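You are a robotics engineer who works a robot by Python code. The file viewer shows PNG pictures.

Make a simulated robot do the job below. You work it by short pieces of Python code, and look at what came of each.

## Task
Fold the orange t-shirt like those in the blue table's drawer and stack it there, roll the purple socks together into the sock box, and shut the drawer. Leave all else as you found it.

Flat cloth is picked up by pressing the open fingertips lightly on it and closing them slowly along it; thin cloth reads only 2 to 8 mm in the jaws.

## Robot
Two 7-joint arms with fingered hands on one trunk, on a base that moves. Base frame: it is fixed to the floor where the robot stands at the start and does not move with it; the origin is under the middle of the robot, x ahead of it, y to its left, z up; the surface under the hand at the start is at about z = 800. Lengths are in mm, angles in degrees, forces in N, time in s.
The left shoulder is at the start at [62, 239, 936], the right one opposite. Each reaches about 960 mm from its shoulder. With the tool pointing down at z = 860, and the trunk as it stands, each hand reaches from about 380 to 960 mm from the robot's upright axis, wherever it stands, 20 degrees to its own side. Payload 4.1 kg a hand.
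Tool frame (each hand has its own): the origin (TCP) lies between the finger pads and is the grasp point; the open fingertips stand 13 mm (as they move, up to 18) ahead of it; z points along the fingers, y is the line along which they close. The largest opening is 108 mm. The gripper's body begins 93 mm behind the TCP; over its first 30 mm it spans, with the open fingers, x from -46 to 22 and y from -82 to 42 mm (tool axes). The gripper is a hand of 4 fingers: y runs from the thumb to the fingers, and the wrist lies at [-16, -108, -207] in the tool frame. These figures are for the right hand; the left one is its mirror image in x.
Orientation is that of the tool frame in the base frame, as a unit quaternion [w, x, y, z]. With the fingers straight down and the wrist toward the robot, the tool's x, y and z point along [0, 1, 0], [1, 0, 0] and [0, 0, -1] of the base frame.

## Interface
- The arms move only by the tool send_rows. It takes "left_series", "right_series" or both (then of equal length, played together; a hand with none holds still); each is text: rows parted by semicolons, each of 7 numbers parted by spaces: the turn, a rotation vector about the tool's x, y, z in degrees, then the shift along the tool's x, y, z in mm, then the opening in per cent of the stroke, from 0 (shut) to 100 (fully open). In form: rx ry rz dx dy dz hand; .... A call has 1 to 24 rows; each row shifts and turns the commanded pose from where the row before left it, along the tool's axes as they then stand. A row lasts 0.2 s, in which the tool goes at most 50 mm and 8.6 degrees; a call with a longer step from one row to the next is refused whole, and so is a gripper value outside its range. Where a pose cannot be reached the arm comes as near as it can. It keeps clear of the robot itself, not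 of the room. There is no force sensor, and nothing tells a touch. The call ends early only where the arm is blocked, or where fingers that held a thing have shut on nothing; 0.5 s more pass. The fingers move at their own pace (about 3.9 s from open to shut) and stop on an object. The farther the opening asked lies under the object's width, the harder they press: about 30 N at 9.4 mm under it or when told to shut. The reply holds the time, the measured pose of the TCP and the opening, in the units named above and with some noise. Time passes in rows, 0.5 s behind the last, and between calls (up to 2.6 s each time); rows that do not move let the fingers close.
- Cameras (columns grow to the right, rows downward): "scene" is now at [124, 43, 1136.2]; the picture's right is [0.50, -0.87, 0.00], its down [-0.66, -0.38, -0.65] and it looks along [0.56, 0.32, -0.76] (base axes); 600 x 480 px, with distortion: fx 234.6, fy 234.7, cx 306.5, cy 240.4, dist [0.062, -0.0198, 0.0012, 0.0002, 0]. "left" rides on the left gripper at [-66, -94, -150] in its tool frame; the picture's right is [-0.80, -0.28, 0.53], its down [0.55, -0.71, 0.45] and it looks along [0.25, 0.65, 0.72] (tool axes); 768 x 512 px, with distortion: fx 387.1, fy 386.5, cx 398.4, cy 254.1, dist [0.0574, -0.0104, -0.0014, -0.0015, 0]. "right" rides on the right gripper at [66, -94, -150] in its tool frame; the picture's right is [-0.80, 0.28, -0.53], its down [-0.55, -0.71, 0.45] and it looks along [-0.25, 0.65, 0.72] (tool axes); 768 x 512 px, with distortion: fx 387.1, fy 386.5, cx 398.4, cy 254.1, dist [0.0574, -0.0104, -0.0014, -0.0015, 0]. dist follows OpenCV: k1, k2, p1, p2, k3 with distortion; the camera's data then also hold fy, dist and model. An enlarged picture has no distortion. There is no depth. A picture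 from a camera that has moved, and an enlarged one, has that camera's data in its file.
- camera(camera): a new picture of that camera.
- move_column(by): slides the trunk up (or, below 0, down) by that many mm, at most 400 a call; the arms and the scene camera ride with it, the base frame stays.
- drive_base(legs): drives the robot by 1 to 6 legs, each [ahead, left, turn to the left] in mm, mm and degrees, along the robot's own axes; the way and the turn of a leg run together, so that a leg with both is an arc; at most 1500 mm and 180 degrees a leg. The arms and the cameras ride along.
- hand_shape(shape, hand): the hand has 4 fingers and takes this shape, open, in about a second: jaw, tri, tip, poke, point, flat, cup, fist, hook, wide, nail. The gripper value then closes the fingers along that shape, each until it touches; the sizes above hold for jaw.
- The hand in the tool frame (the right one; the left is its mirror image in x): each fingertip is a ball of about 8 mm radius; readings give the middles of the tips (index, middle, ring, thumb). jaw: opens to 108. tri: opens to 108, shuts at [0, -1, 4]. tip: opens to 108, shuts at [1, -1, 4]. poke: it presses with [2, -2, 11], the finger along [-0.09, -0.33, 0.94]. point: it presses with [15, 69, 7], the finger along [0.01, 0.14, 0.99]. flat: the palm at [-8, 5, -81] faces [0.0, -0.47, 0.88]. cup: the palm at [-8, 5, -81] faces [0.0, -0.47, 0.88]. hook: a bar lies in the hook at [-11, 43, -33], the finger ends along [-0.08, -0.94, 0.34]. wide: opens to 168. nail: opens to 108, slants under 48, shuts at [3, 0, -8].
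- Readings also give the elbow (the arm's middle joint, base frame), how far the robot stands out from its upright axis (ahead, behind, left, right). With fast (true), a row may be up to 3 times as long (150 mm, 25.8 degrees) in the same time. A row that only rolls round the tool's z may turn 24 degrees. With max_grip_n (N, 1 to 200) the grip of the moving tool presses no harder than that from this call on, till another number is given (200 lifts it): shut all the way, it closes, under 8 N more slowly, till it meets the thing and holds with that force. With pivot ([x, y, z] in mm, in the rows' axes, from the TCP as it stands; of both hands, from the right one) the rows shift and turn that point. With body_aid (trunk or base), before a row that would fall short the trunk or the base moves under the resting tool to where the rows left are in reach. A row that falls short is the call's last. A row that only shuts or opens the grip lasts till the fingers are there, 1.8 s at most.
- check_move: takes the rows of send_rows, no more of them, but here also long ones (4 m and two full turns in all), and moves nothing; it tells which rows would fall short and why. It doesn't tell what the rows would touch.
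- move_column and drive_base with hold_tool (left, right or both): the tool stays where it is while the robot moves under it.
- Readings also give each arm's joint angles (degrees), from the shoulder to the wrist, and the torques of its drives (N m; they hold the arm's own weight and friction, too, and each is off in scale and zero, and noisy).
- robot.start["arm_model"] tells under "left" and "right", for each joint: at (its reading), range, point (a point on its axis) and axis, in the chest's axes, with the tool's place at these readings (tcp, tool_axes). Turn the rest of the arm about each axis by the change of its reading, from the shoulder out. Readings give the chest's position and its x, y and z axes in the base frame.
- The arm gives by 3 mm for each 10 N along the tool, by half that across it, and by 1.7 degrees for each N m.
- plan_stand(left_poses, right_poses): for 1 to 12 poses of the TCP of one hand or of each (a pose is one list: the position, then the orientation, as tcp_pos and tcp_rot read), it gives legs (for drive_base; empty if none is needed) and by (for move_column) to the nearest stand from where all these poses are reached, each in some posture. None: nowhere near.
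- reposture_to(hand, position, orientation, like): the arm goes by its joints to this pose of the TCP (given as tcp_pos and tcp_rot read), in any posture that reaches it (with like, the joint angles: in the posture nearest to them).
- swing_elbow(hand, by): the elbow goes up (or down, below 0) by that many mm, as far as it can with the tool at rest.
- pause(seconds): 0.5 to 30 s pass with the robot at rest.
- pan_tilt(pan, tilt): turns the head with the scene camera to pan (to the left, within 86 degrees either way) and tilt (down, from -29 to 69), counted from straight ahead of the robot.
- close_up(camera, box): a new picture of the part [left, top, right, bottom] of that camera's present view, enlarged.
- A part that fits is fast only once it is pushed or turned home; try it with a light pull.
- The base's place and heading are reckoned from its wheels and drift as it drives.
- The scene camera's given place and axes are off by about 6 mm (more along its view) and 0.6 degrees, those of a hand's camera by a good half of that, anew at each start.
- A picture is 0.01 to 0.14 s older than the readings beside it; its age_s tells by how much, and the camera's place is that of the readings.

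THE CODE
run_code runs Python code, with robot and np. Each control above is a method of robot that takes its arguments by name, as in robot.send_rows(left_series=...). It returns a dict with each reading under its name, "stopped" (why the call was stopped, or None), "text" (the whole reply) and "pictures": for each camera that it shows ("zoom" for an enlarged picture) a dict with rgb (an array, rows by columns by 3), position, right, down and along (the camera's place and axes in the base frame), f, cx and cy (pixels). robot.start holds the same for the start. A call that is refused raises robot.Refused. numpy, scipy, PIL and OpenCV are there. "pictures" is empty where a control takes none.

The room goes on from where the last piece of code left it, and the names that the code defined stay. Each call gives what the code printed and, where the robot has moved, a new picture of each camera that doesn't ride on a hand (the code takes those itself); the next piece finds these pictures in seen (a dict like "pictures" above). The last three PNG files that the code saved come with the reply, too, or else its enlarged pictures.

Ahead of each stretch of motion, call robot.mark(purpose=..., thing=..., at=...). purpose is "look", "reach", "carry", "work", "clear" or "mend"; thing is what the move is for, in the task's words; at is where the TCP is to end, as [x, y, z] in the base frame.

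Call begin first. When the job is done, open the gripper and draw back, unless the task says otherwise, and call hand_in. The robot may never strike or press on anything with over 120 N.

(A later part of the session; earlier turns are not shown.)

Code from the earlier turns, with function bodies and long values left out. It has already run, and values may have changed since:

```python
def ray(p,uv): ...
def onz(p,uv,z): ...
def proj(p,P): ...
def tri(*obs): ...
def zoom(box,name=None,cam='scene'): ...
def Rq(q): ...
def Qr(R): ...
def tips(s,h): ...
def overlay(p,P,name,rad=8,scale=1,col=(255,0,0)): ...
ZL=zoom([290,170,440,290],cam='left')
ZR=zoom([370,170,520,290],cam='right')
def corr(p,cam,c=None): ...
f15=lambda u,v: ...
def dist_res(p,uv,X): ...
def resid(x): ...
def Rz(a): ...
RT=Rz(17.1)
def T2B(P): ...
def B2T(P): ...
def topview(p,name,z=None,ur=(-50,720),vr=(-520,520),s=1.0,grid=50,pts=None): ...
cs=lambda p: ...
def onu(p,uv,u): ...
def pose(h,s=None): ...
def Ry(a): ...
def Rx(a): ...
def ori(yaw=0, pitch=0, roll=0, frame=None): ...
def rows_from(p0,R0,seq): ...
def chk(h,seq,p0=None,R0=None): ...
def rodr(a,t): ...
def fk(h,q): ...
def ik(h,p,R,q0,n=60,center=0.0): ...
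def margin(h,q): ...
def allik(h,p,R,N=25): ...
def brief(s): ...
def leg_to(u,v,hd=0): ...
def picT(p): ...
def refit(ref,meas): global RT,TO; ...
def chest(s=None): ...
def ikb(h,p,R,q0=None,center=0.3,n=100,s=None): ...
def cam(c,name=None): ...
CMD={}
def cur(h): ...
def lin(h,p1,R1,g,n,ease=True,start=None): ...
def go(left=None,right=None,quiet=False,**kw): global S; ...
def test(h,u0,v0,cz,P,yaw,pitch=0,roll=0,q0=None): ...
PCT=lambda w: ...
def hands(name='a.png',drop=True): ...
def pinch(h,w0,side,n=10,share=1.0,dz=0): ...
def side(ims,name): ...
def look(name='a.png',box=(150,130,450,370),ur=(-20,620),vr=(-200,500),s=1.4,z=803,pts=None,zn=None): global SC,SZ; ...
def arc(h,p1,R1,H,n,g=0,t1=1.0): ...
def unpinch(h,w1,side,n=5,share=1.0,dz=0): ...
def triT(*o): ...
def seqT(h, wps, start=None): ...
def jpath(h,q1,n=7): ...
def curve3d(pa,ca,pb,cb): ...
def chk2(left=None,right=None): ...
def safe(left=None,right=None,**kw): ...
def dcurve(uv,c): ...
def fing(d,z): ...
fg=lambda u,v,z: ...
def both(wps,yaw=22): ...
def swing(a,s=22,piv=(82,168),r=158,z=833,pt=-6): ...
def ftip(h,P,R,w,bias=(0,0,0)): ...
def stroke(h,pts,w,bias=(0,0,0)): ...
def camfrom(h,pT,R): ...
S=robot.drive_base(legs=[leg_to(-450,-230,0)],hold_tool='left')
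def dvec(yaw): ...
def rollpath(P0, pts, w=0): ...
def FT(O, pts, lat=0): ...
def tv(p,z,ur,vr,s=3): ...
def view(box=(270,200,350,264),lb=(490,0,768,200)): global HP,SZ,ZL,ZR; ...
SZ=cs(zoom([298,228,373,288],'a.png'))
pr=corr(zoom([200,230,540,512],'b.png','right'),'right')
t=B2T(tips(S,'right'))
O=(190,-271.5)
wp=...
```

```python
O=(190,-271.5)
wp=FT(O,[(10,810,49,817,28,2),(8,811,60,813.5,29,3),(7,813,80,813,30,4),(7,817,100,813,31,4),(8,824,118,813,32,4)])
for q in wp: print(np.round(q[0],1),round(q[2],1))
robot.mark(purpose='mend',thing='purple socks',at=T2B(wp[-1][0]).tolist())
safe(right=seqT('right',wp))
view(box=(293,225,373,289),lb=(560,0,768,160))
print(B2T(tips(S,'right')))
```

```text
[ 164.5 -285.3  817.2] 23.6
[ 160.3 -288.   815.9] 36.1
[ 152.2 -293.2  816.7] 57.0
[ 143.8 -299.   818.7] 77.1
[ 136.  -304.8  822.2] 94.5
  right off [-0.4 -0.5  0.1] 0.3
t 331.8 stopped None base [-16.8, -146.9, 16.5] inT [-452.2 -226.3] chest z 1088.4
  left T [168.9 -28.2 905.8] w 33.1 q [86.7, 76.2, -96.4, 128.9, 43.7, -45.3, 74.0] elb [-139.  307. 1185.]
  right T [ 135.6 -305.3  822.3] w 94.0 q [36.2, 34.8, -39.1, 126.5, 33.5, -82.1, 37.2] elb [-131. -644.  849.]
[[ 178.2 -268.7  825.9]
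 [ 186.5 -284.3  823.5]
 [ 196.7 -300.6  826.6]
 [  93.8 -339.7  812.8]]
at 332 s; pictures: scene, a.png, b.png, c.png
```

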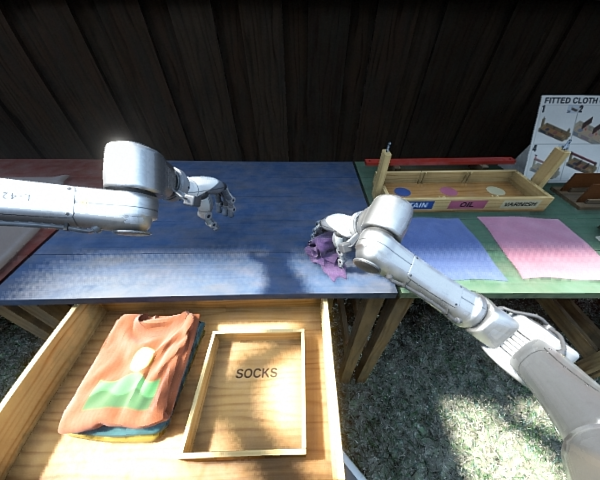

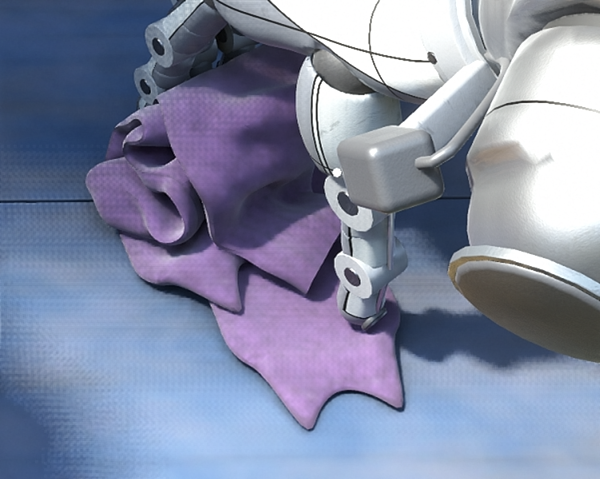

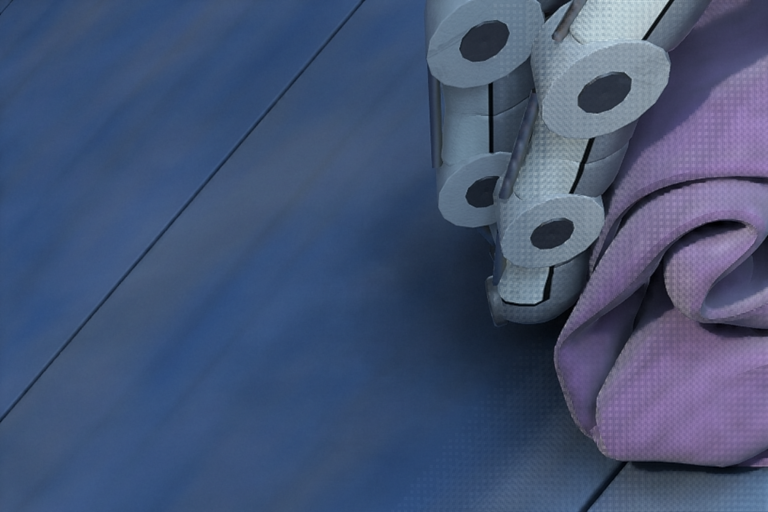

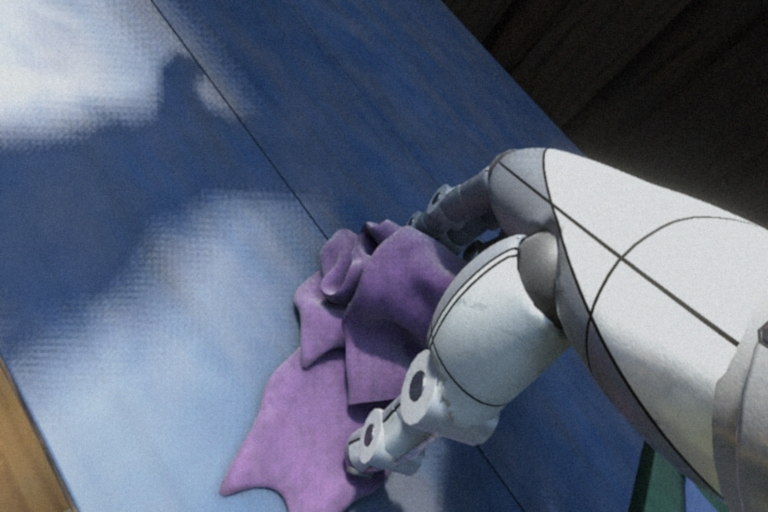

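```python
SZ=cs(zoom([300,230,350,270],'a.png'))
pr=corr(zoom([230,200,500,440],'b.png','right'),'right')
SZ2=cs(zoom([293,225,373,289]))
pr2=cam('right')
side([tv(p,808,(20,220),(-400,-220),3.2) for p in (SZ2,pr2)],'c.png')
```

```text
at 332 s; pictures: a.png, b.png, c.png
```

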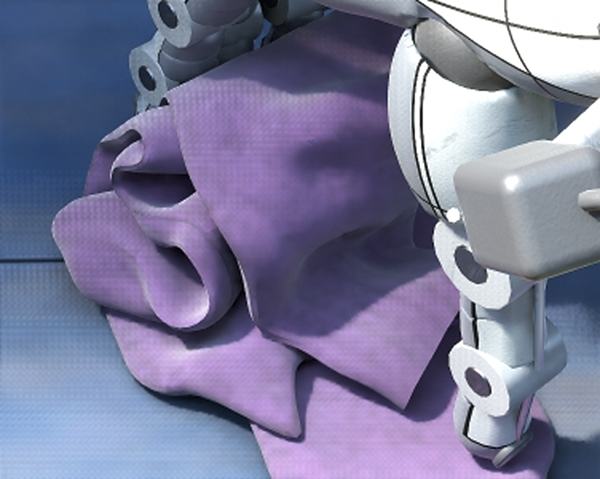

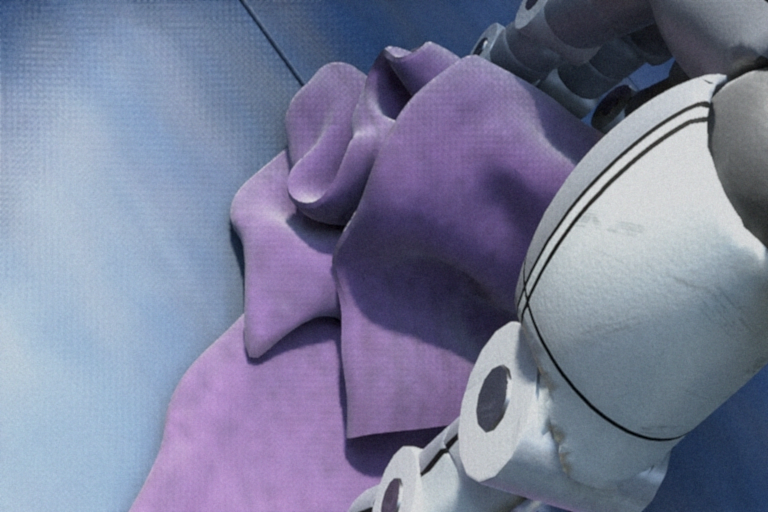

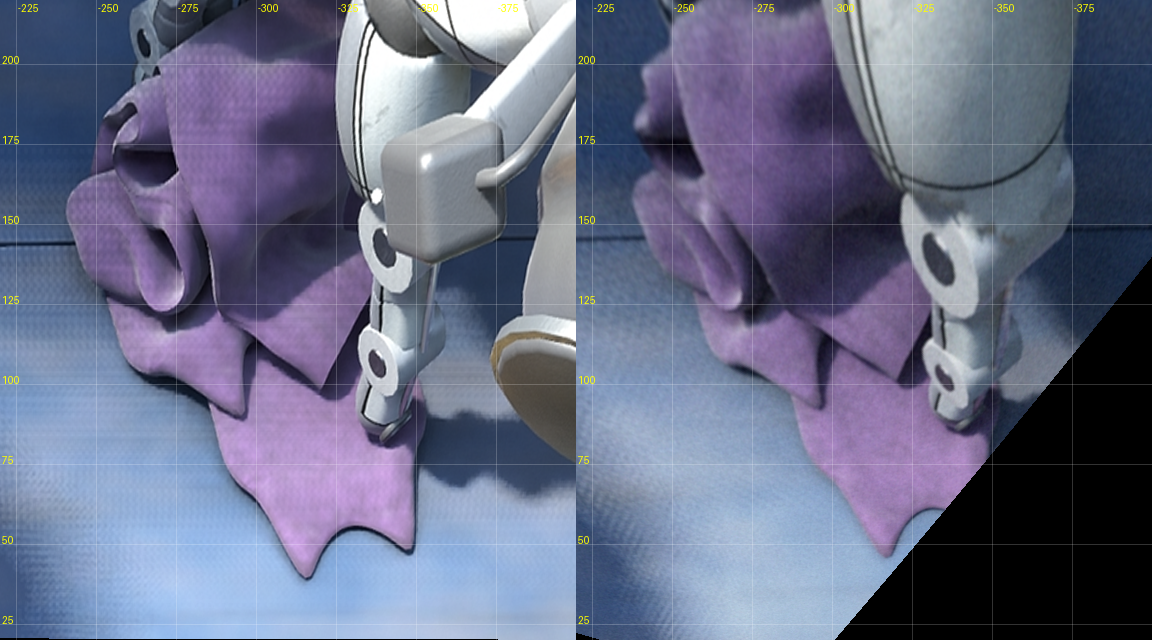

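```python
def TH(P,yaw,pitch,w):
    R=ori(yaw,pitch,3); f=np.array([-5,-(w/2+8),2.5]); return np.array(P,float)-(R@f)@RT,R,w
def thw(pts): return [(*TH(P,yw,pt,w),n) for P,yw,pt,w,n in pts]
wp=thw([((90,-338,826),30,14,94,1),((92,-322,842),29,21,92,2),((100,-296,842),27,27,90,2)])
robot.mark(purpose='mend',thing='purple socks',at=T2B(wp[-1][0]).tolist())
t=chk2(right=seqT('right',wp)); print(t)
S=robot.drive_base(legs=[leg_to(-525,-190,0)],hold_tool='right'); CMD.clear(); brief(S)
safe(right=seqT('right',wp))
SZ=cs(zoom([305,205,385,269],'a.png'))
pr=corr(zoom([200,230,540,512],None,'right'),'right')
t=B2T(tips(S,'right')); print(t)
t2=t.copy(); t2[:,2]=812
overlay(pr,T2B(t2[3:]),'b.png',rad=8,col=(0,255,0))
side([tv(p,808,(20,220),(-400,-220),3.2) for p in (SZ,pr)],'c.png')
```

```text
every row is in reach
t 334.0 stopped None base [-97.4, -137.6, 16.2] inT [-526.9 -194.6] chest z 1088.4
  left T [ 96.4   8.  905.9] w 33.1 q [86.7, 76.2, -96.4, 128.9, 43.7, -45.3, 74.0] elb [-211.  343. 1185.]
  right T [ 136.2 -304.2  822.9] w 94.0 q [40.2, 36.7, -35.7, 114.0, 41.0, -74.9, 28.9] elb [-186. -614.  874.]
  right off [ 1.1 -0.5 -0.3] 0.3
t 335.4 stopped None base [-97.1, -137.6, 16.2] inT [-526.6 -194.7] chest z 1088.4
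  left T [ 96.8   7.9 905.7] w 33.1 q [86.7, 76.2, -96.4, 128.9, 43.7, -45.3, 74.0] elb [-211.  343. 1185.]
  right T [ 140.5 -272.3  868.2] w 89.9 q [32.5, 30.3, -33.7, 120.6, 17.4, -65.2, 35.7] elb [-220. -588.  822.]
[[ 181.5 -244.6  889.3]
 [ 188.1 -259.2  887.5]
 [ 197.2 -276.5  891.6]
 [ 101.8 -297.5  840.6]]
at 335 s; pictures: scene, a.png, b.png, c.png
```

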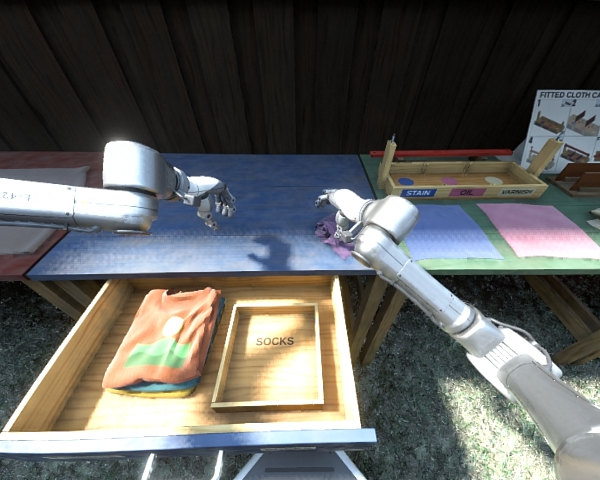

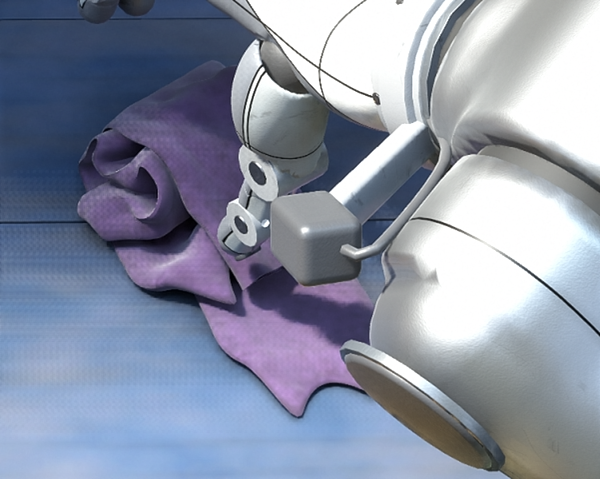

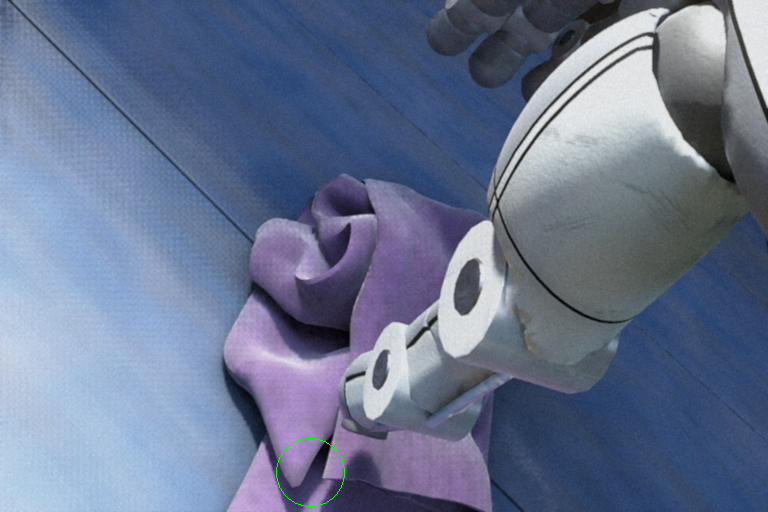

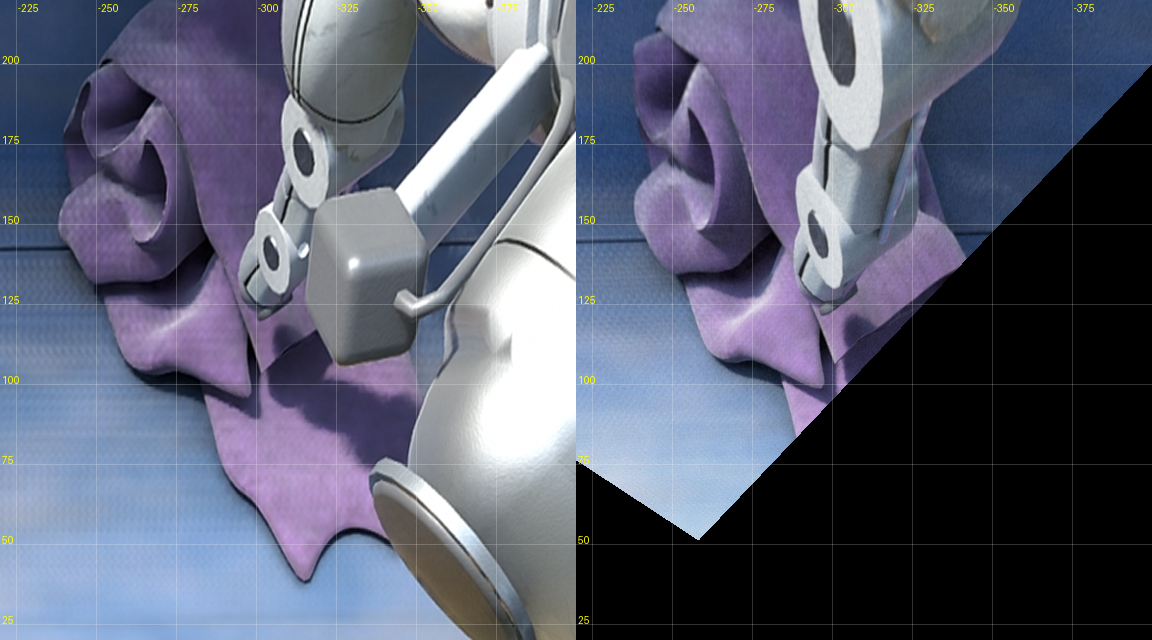

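```python
wp=thw([((110,-284,828),27,27,90,2),((112,-283,816),27,27,90,2),((112,-283,811.5),27,27,90,2),((100,-290,812),27,27,90,2),((85,-299,812.5),27,27,90,2)])
robot.mark(purpose='mend',thing='purple socks',at=T2B(wp[-1][0]).tolist())
safe(right=seqT('right',wp))
def v2():
    global SZ,pr
    SZ=cs(zoom([305,205,385,269],'a.png'))
    pr=cam('right','b.png')
    t=B2T(tips(S,'right')); print(t)
    side([tv(p,808,(0,220),(-400,-220),3.0) for p in (SZ,pr)],'c.png')
v2()
```

```text
right off [-0.  -0.5  0.1] 0.3
t 337.9 stopped None base [-97.2, -137.6, 16.2] inT [-526.7 -194.6] chest z 1088.4
  left T [ 96.8   7.8 905.8] w 33.1 q [86.7, 76.2, -96.4, 128.9, 43.7, -45.3, 74.0] elb [-211.  343. 1185.]
  right T [ 124.4 -275.3  839.1] w 89.6 q [28.0, 29.9, -34.7, 121.5, 14.3, -62.6, 35.2] elb [-246. -590.  804.]
[[ 165.4 -247.6  860.3]
 [ 172.  -262.2  858.5]
 [ 181.1 -279.5  862.5]
 [  86.  -299.8  812.8]]
at 338 s; pictures: scene, a.png, b.png, c.png
```

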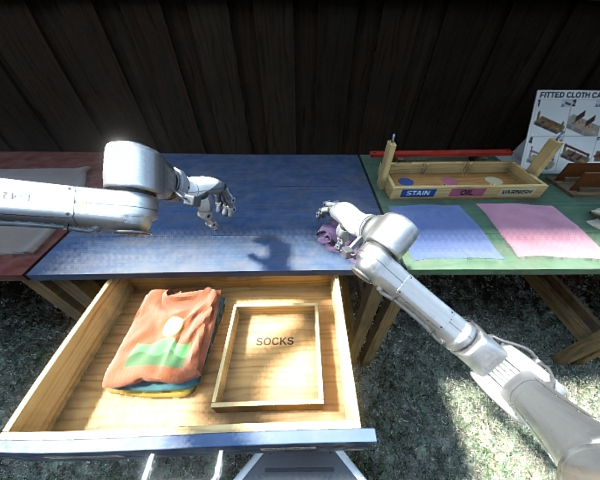

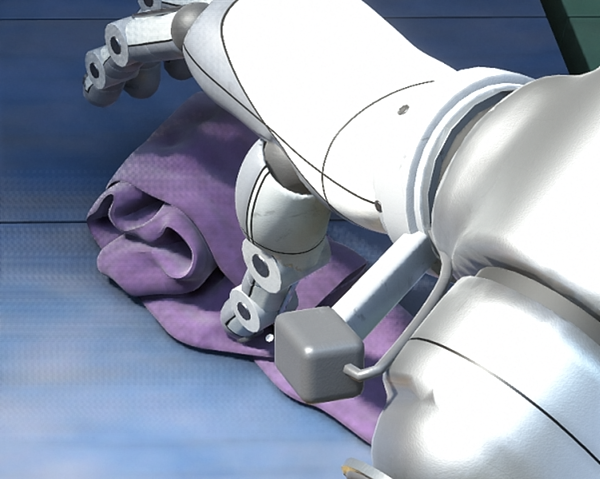

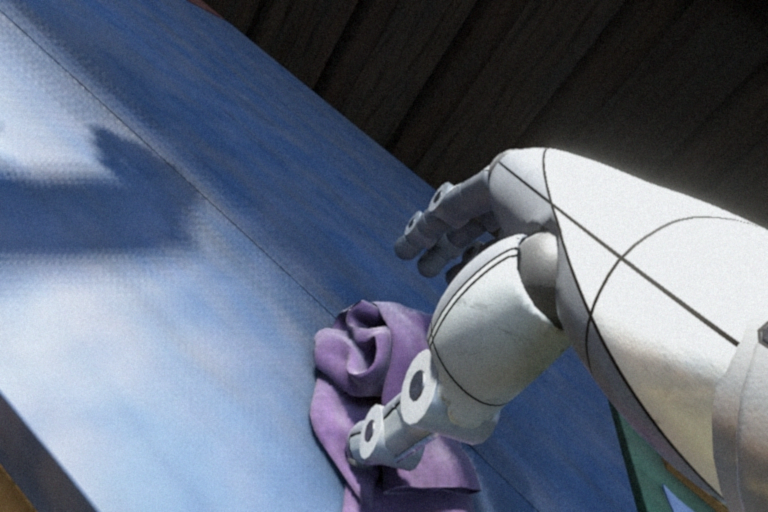

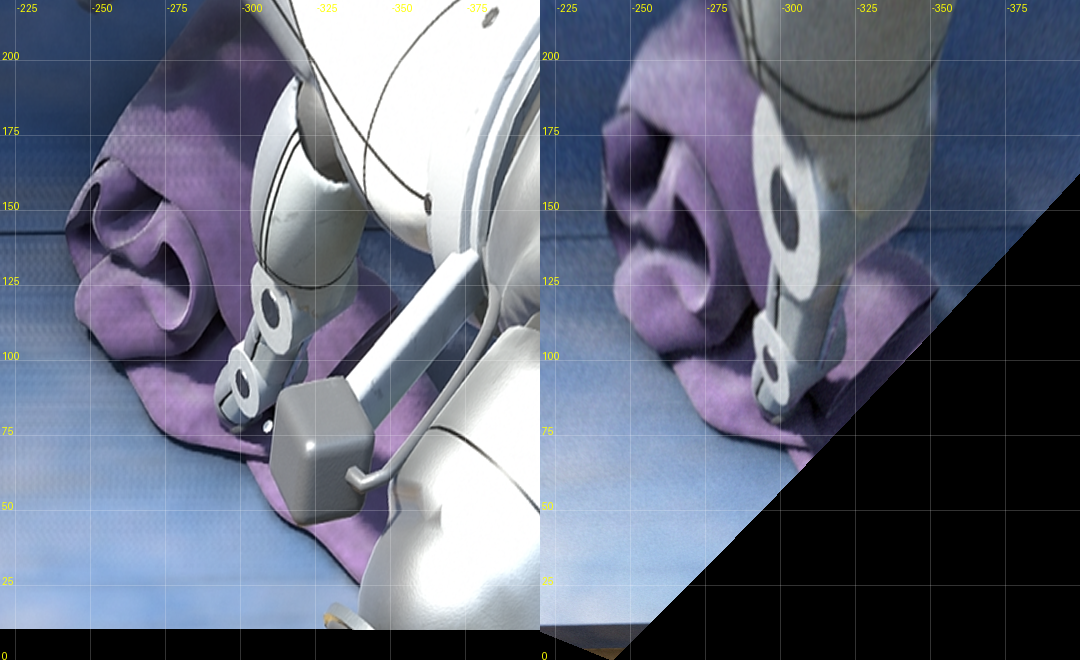

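```python
wp=thw([((86,-299,826),27,25,86,1),((72,-306,850),28,17,76,2)])+[([72,-318,872],ori(30,3,3),56,4)]
robot.mark(purpose='mend',thing='purple socks',at=T2B(wp[-1][0]).tolist())
safe(right=seqT('right',wp))
def v2(box=(305,212,385,276),ur=(-10,210),vr=(-400,-220),z=808):
    global SZ,pr
    SZ=cs(zoom(list(box),'a.png'))
    pr=cam('right','b.png')
    t=B2T(tips(S,'right')); print(t)
    side([tv(p,z,ur,vr,3.0) for p in (SZ,pr)],'c.png')
v2()
```

```text
right off [ 0.2 -0.5  0.6] 0.3
t 339.8 stopped None base [-97.2, -137.6, 16.2] inT [-526.7 -194.6] chest z 1088.4
  left T [ 96.9   7.7 905.8] w 33.1 q [86.7, 76.2, -96.4, 128.9, 43.7, -45.3, 74.0] elb [-211.  343. 1185.]
  right T [  72.2 -318.5  872.6] w 55.4 q [39.9, 39.5, -30.9, 127.5, 45.3, -88.7, 36.4] elb [-190. -633.  885.]
[[  98.4 -294.   871.8]
 [ 109.2 -308.8  869.4]
 [ 117.9 -324.3  871.6]
 [  42.7 -339.   867.7]]
at 340 s; pictures: scene, a.png, b.png, c.png
```

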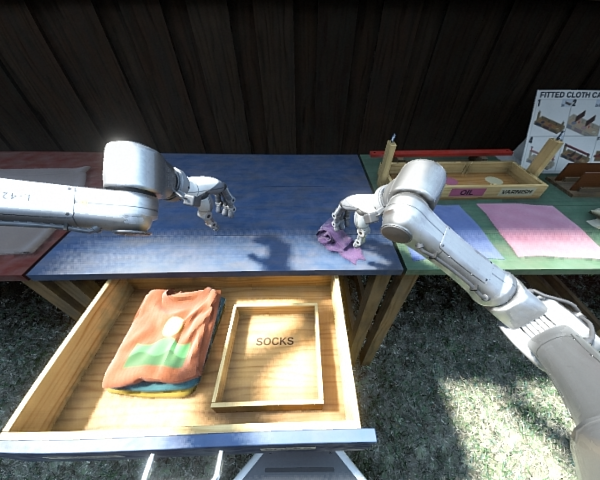

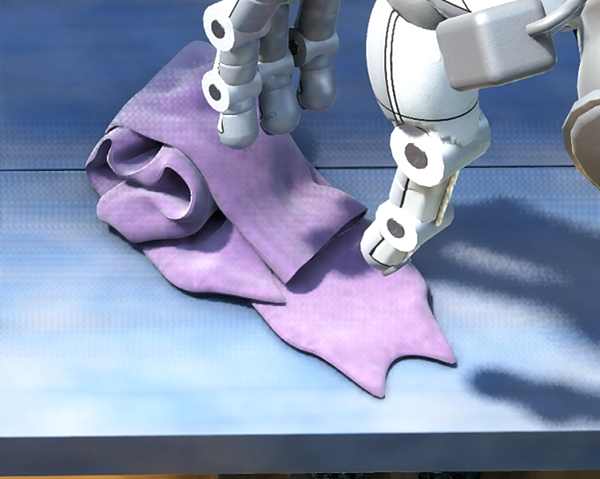

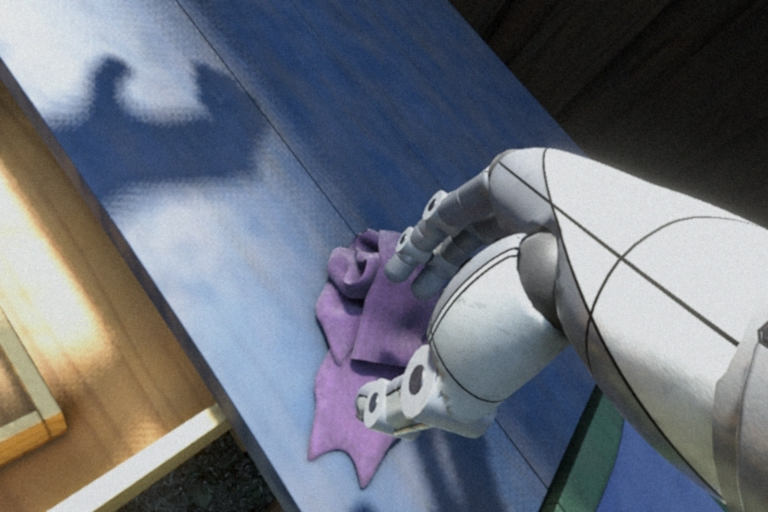

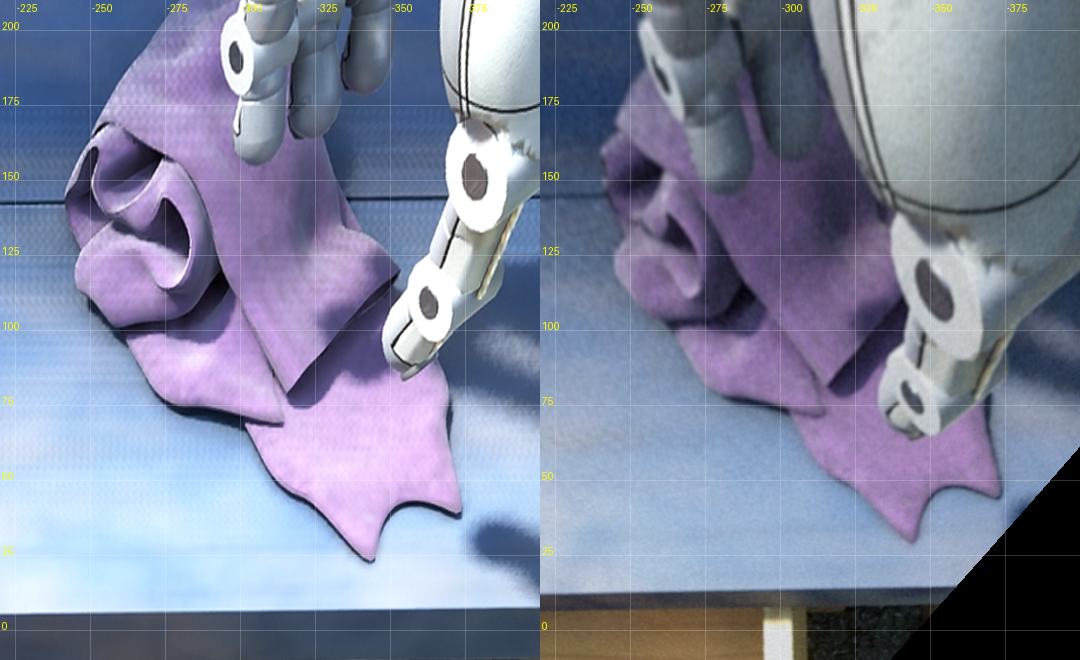

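```python
Z1=cs(zoom([312,219,352,251],'a.png'))
Z2=corr(zoom([290,215,470,385],'b.png','right'),'right')
pl=cam('left','c.png')
```

```text
at 340 s; pictures: a.png, b.png, c.png
```

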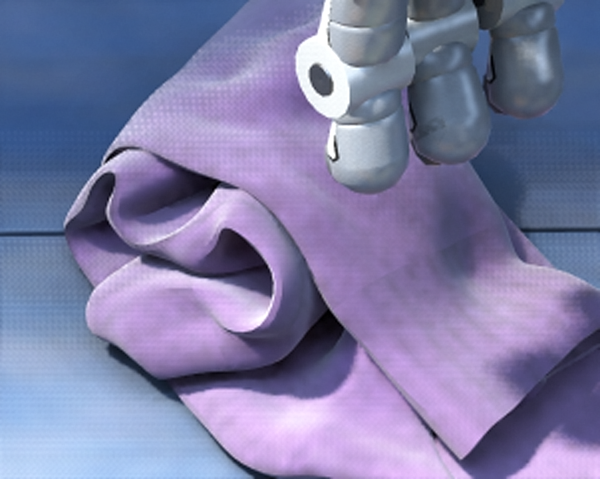

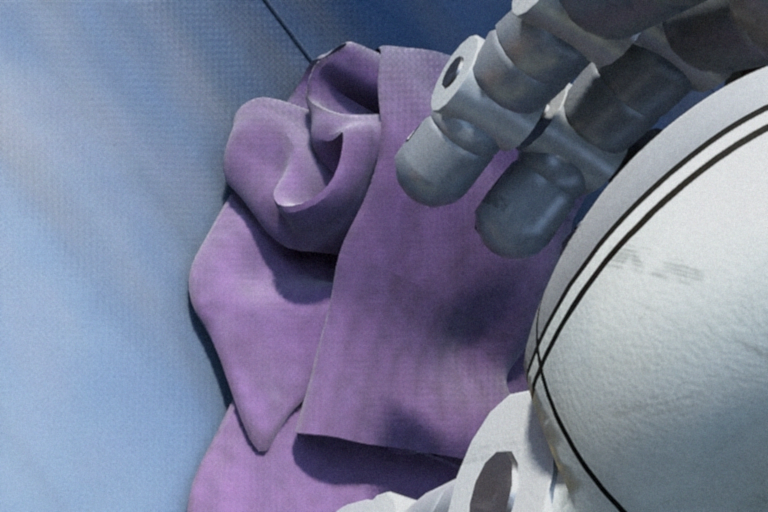

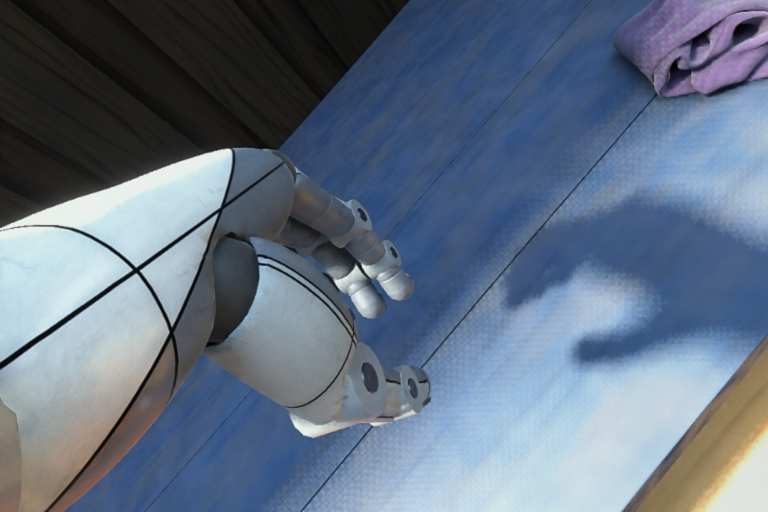

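```python
Z3=corr(zoom([605,0,768,110],'a.png','left'),'left')
```

```text
at 340 s; pictures: a.png
```

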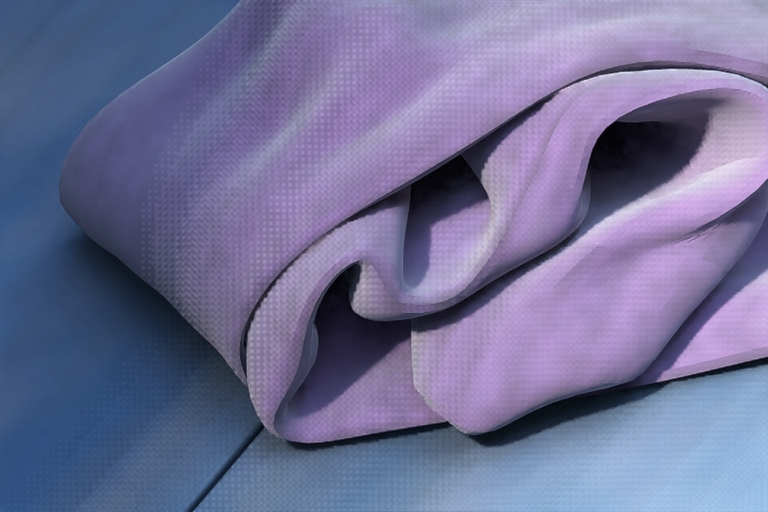

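```python
print('rear right',B2T(onz(Z3,np.array([[62,195.]]),810)),'rear left',B2T(onz(Z3,np.array([[243,365.]]),810)))
for nm,a,b in [('upper rear top',(105,172),(350,262)),('dip',(140,248),(430,310)),('loop inner',(225,228),(620,122)),('lobe tip',(88,325),(470,432)),('rear-left',(66,230),(265,425))]:
    print(nm,triT((Z1,a),(Z3,b)))
for nm,a,b in [('cuff L',(462,458),(298,434)),('toe L',(462,478),(262,452)),('loop front',(250,332),(288,207)),('flap-loop',(325,305),(345,240))]:
    print(nm,triT((Z1,a),(Z2,b)))
Z4=cs(zoom([305,212,385,276]))
print('cuff R',[B2T(onz(Z4,np.array([[366,210.]]),z)) for z in (810,820)])
side([tv(p,825,(40,230),(-380,-220),3.2) for p in (Z4,Z3,cam('right'))],'c.png')
```

```text
rear right [[ 216.2 -288.4  810. ]] rear left [[ 157.3 -250.9  810. ]]
upper rear top (array([ 136.1, -248.6,  832.2]), [0.9, 0.9])
dip (array([ 130.6, -256.2,  816.9]), [1.1, 1.1])
loop inner (array([ 113.7, -270.4,  837.4]), [0.4, 0.4])
lobe tip (array([ 119.8, -245.7,  805.2]), [0.7, 0.7])
rear-left (array([ 148.2, -242.5,  805.3]), [1.2, 1.2])
cuff L (array([  83.4, -316.2,  804.5]), [0.4, 0.4])
toe L (array([  71. , -314.5,  811.6]), [0.4, 0.4])
loop front (array([ 104.1, -275.6,  818.9]), [0.7, 0.7])
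flap-loop (array([ 106. , -289.5,  825.1]), [1.3, 1.3])
cuff R [array([[ 117.1, -352.1,  810. ]]), array([[ 107., -349.,  820.]])]
at 340 s; pictures: c.png
```

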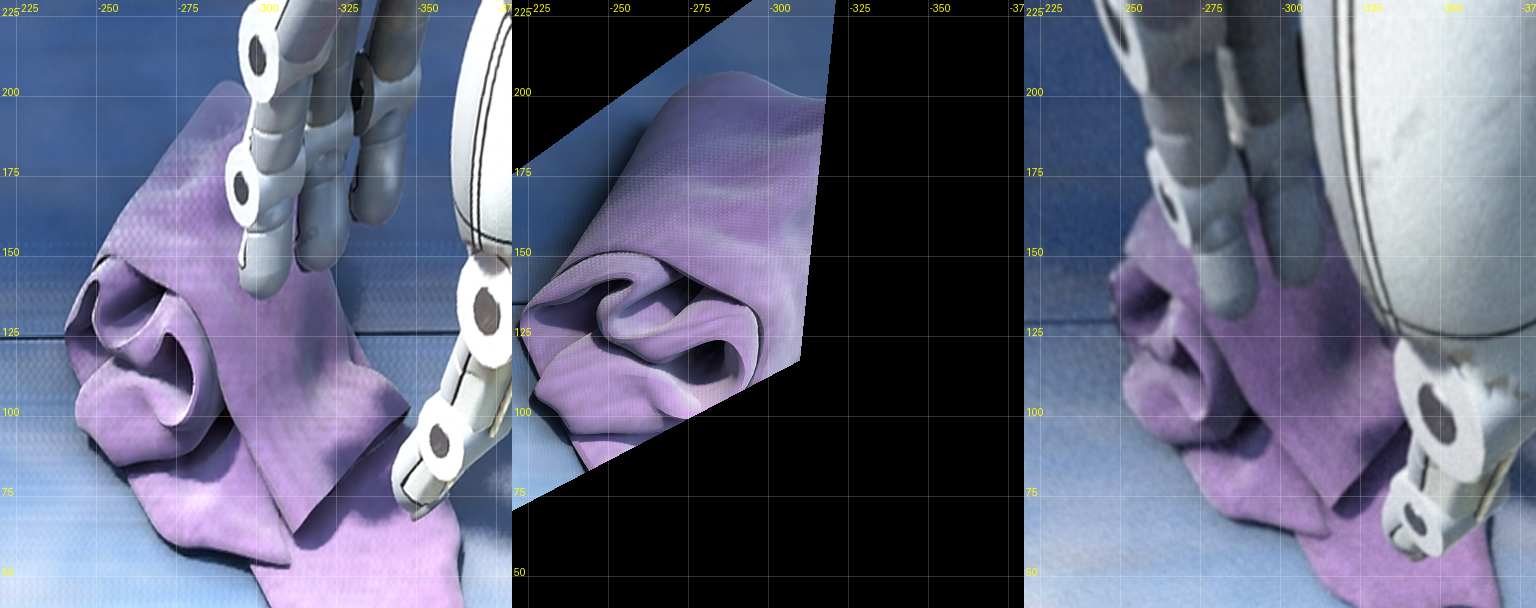

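```python
O=(187.5,-251)
wp=FT(O,[(60,868,148,872,35,3),(18,862,122,866,40,3),(-1,845,112,856,42,2),(-2,822,110,840,42,2),(-1,809.5,108,829,42,2),
         (8,809,96,828,42,4),(16,810,82,828,41,4),(22,812,68,828,40,4),(25,813.5,58,827,39,3)])
for q in wp: print(np.round(q[0],1),round(q[2],1))
robot.mark(purpose='work',thing='purple socks',at=T2B(wp[-1][0]).tolist())
safe(right=seqT('right',wp))
def v3(box=(305,205,375,261),lb=(560,0,768,140)):
    global SZ,ZL,ZR
    SZ=cs(zoom(list(box),'a.png')); ZL=corr(zoom(list(lb),'b.png','left'),'left'); ZR=cam('right','c.png'); print(B2T(tips(S,'right')))
v3()
```

```text
[ 102.5 -310.8  873.7] 72.1
[ 130.9 -291.9  867.7] 88.1
[ 143.  -283.5  854.2] 97.5
[ 144.3 -282.3  834.7] 97.4
[ 144.7 -281.9  822.9] 94.7
[ 145.9 -280.8  822.1] 74.0
[ 147.8 -278.2  822.6] 52.4
[ 150.7 -275.1  823.5] 32.7
[ 153.2 -272.5  823.7] 19.7
  right off [ 0.5  0.1 -0.1] 0.1
t 346.3 stopped None base [-97.2, -137.6, 16.2] inT [-526.7 -194.6] chest z 1088.4
  left T [ 96.8   8.  905.7] w 33.1 q [86.7, 76.3, -96.3, 129.0, 43.6, -45.4, 74.1] elb [-211.  343. 1185.]
  right T [ 153.7 -272.4  823.6] w 21.2 q [59.1, 28.7, -41.9, 90.9, 60.2, -93.4, 19.5] elb [-100. -534.  948.]
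[[ 159.8 -256.4  816.4]
 [ 170.5 -271.1  814.4]
 [ 179.9 -284.7  816.3]
 [ 143.4 -278.8  826.2]]
at 346 s; pictures: scene, a.png, b.png, c.png
```

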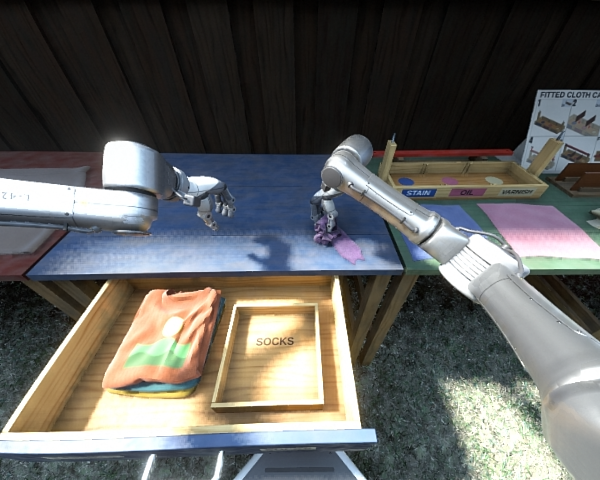

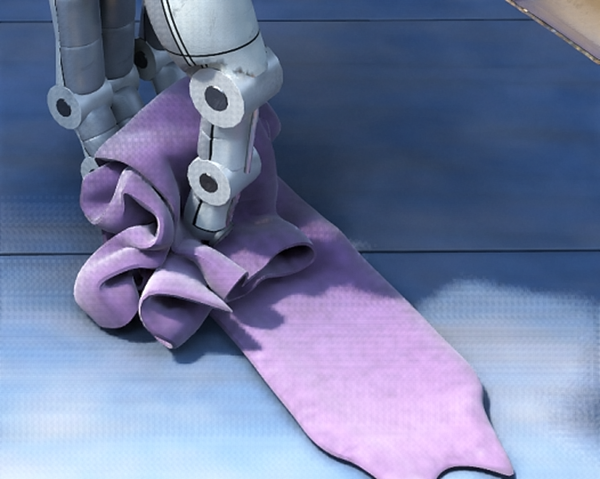

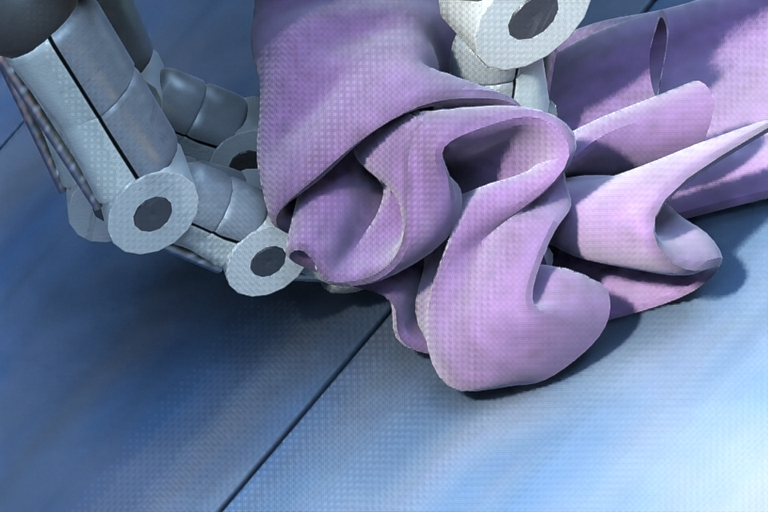

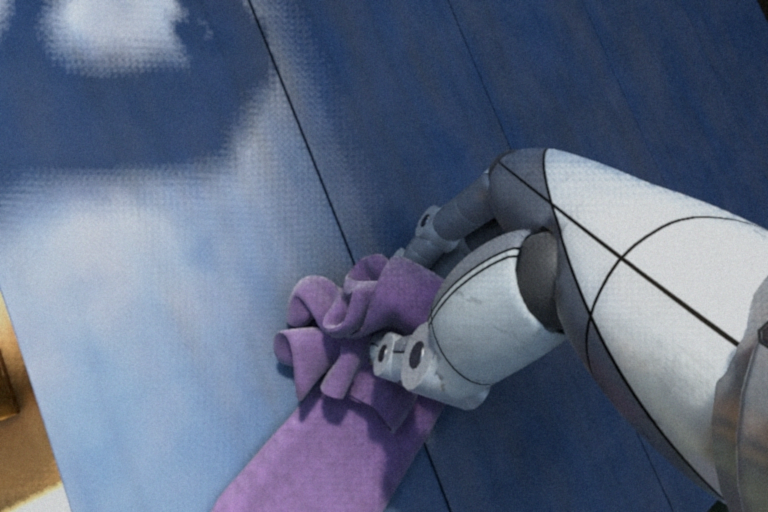

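```python
O=(187.5,-251)
wp=FT(O,[(18,813,68,831,39,3),(8,815,84,838,39,4),(4,830,92,853,39,2),(14,866,100,878,39,2),(50,880,125,880,38,2)])
robot.mark(purpose='mend',thing='purple socks',at=T2B(wp[-1][0]).tolist())
safe(right=seqT('right',wp))
SZ=cs(zoom([303,212,373,268],'a.png')); ZR=corr(zoom([240,200,520,480],'b.png','right'),'right'); ZL=corr(zoom([590,0,768,130],'c.png','left'),'left')
print(B2T(tips(S,'right')))
```

```text
right off [-0.  -0.7  0.4] 0.3
t 349.4 stopped None base [-97.2, -137.7, 16.2] inT [-526.7 -194.7] chest z 1088.4
  left T [ 96.8   7.6 906. ] w 33.1 q [86.7, 76.2, -96.4, 128.9, 43.7, -45.3, 74.0] elb [-211.  343. 1185.]
  right T [ 118.7 -306.   884.1] w 61.8 q [46.9, 38.2, -31.2, 116.1, 54.0, -85.2, 25.3] elb [-157. -614.  913.]
[[ 143.1 -274.4  880.9]
 [ 155.6 -289.4  880.4]
 [ 165.3 -303.5  883.7]
 [  90.6 -332.2  880.1]]
at 349 s; pictures: scene, a.png, b.png, c.png
```

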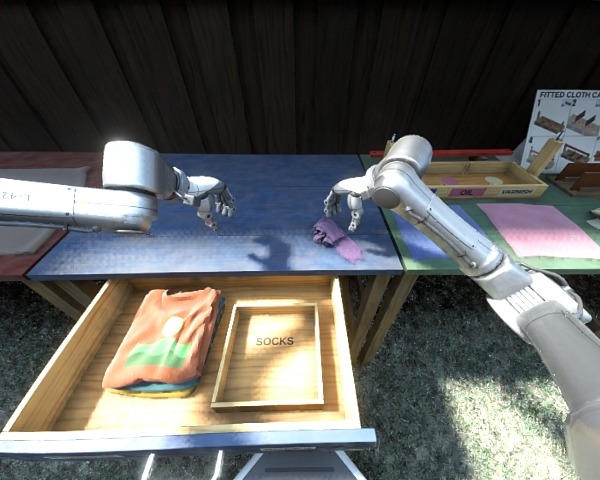

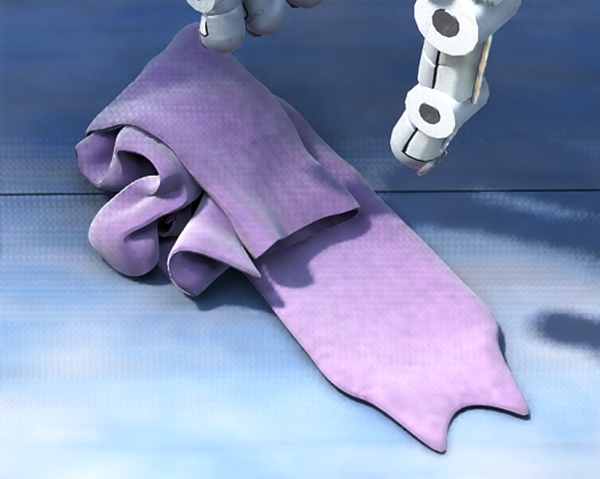

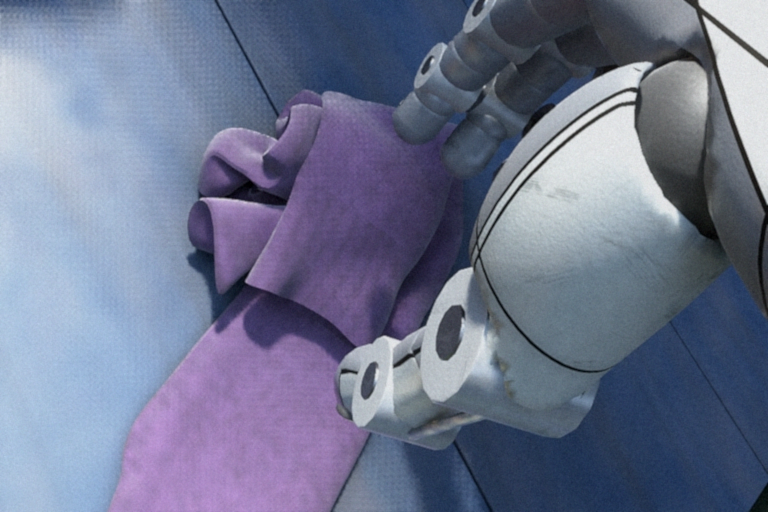

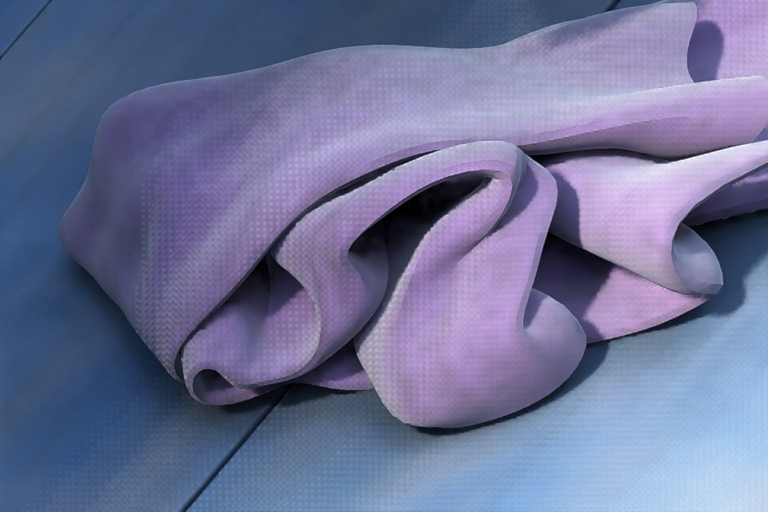

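```python
print('L',triT((SZ,(258,257)),(ZR,(247,281))),triT((SZ,(258,257)),(ZL,(762,78))))
print('R',triT((SZ,(359,207)),(ZL,(697,3))))
print('upper toe corner',triT((SZ,(262,277)),(ZR,(220,293))))
print('upper shoulder',triT((SZ,(192,295)),(ZL,(720,290))))
print('toes',B2T(onz(SZ,np.array([[445,452],[528,415.]]),803)))
print('rear',B2T(onz(ZL,np.array([[62,230],[180,378.]]),810)))
```

```text
L (array([ 103.1, -288.2,  816.1]), [0.6, 0.6]) (array([ 100.6, -288.7,  823.8]), [4.2, 4.2])
R (array([ 131.8, -327.3,  812.2]), [0.4, 0.4])
upper toe corner (array([  93. , -288.4,  816.7]), [0.7, 0.7])
upper shoulder (array([  95.9, -266.6,  805.4]), [0.8, 0.8])
toes [[  27.8 -342.9  803. ]
 [  43.2 -372.4  803. ]]
rear [[ 221.5 -269.1  810. ]
 [ 167.5 -231.9  810. ]]
at 349 s; pictures: none, as the robot has not moved
```

```python
O=(121,-313.5)
wp=FT(O,[(-35,866,24,846,37,3),(-35,850,18,822,37,2),(-34,845,15,815.5,37,2),(-27,839,1,815.5,37,4),(-20,833,-4,817.5,37,4),(-16,830,-5,819,37,3),(-16,830,-5,819,37,1)])
for q in wp: print(np.round(q[0],1),round(q[2],1),np.degrees(np.arccos(-q[1][2,2])).round())
robot.mark(purpose='mend',thing='purple socks',at=T2B(wp[-1][0]).tolist())
safe(right=seqT('right',wp),max_grip_n=12)
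v3(lb=(590,0,768,130))
```

```text
[ 124.5 -311.1  859.5] 46.3 21.0
[ 126.4 -309.6  839.2] 43.9 30.0
[ 127.1 -309.1  833.4] 41.2 33.0
[ 129.5 -307.3  830. ] 20.6 43.0
[ 128.4 -308.   827.7] 6.3 49.0
[ 127.2 -309.   826.8] 0 51.0
[ 127.2 -309.   826.8] 0 51.0
  right off [ 0.4 -0.2  0.2] 0.1
t 353.7 stopped None base [-97.2, -137.6, 16.2] inT [-526.7 -194.6] chest z 1088.4
  left T [ 96.8   7.6 905.8] w 33.1 q [86.7, 76.2, -96.4, 128.8, 43.7, -45.3, 74.0] elb [-211.  343. 1185.]
  right T [ 127.6 -309.2  827. ] w 0.0 q [12.7, 28.0, -23.9, 117.2, 28.2, -24.9, 8.0] elb [-340. -596.  760.]
[[ 125.  -299.   826.3]
 [ 138.  -312.2  826.1]
 [ 144.5 -330.8  826.3]
 [ 125.  -308.7  820.2]]
at 354 s; pictures: scene, a.png, b.png, c.png
```

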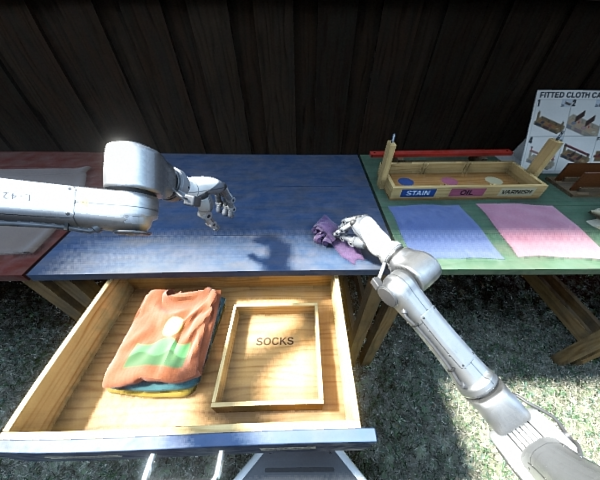

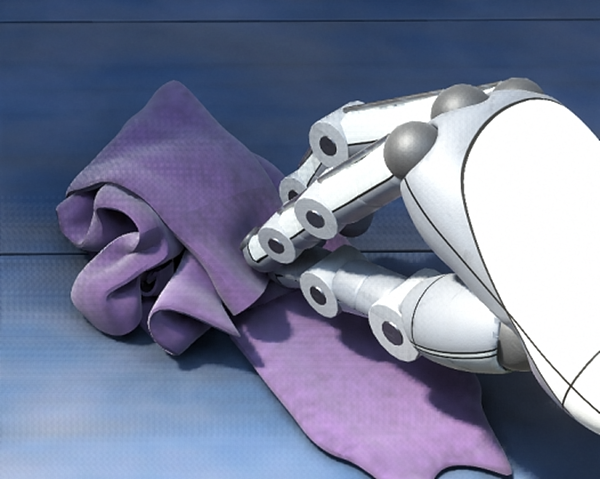

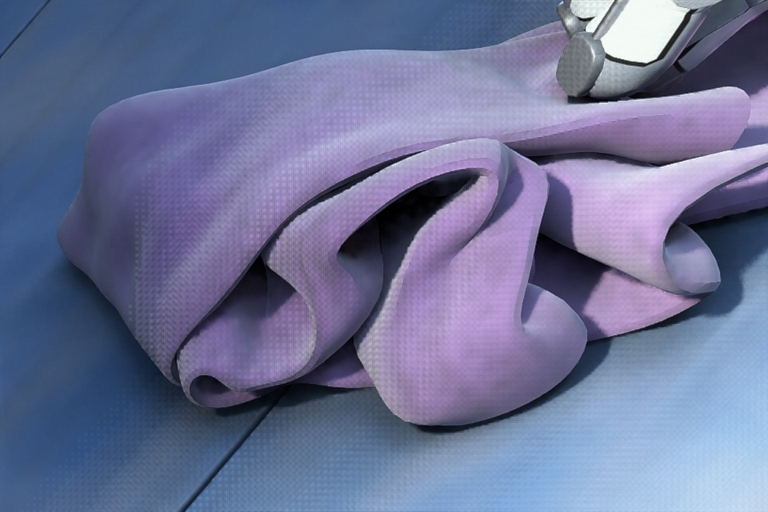

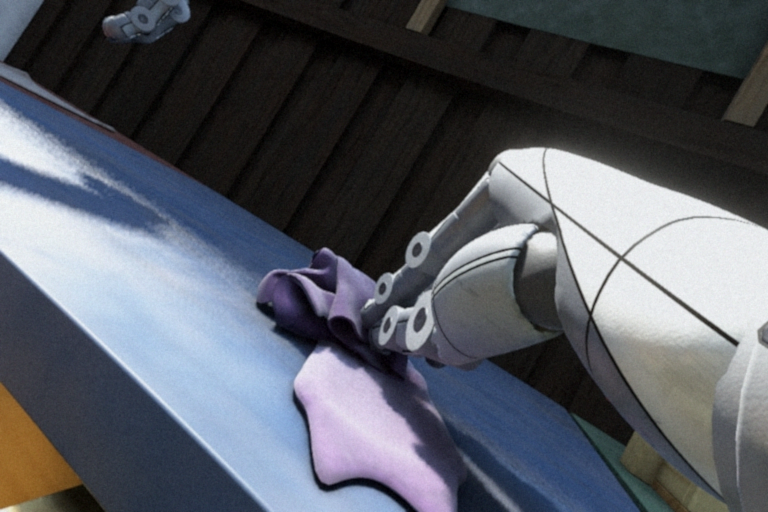

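```python
wp=[([130,-306,842],ori(38,45,3),0,1),([138,-298,866],ori(41,38,3),0,1),([150,-286,886],ori(44,31,3),0,1),([166,-272,900],ori(48,24,3),0,1)]
robot.mark(purpose='mend',thing='purple socks',at=T2B([228,-135,828]).tolist())
safe(right=seqT('right',wp))
v3(box=(295,195,375,259),lb=(540,0,768,150))
```

```text
right off [-0.3  0.3  0.2] 0.3
t 355.2 stopped None base [-97.2, -137.6, 16.2] inT [-526.7 -194.6] chest z 1088.3
  left T [ 97.    7.6 905.5] w 33.1 q [86.7, 76.3, -96.4, 129.0, 43.7, -45.4, 74.1] elb [-211.  343. 1185.]
  right T [ 165.7 -271.7  900.2] w 0.0 q [43.4, 40.2, -32.1, 112.4, 54.8, -56.2, 13.5] elb [-175. -631.  902.]
[[ 163.3 -260.6  898.4]
 [ 176.6 -274.7  897.4]
 [ 188.3 -287.5  900.2]
 [ 161.5 -272.9  895.1]]
at 356 s; pictures: scene, a.png, b.png, c.png
```

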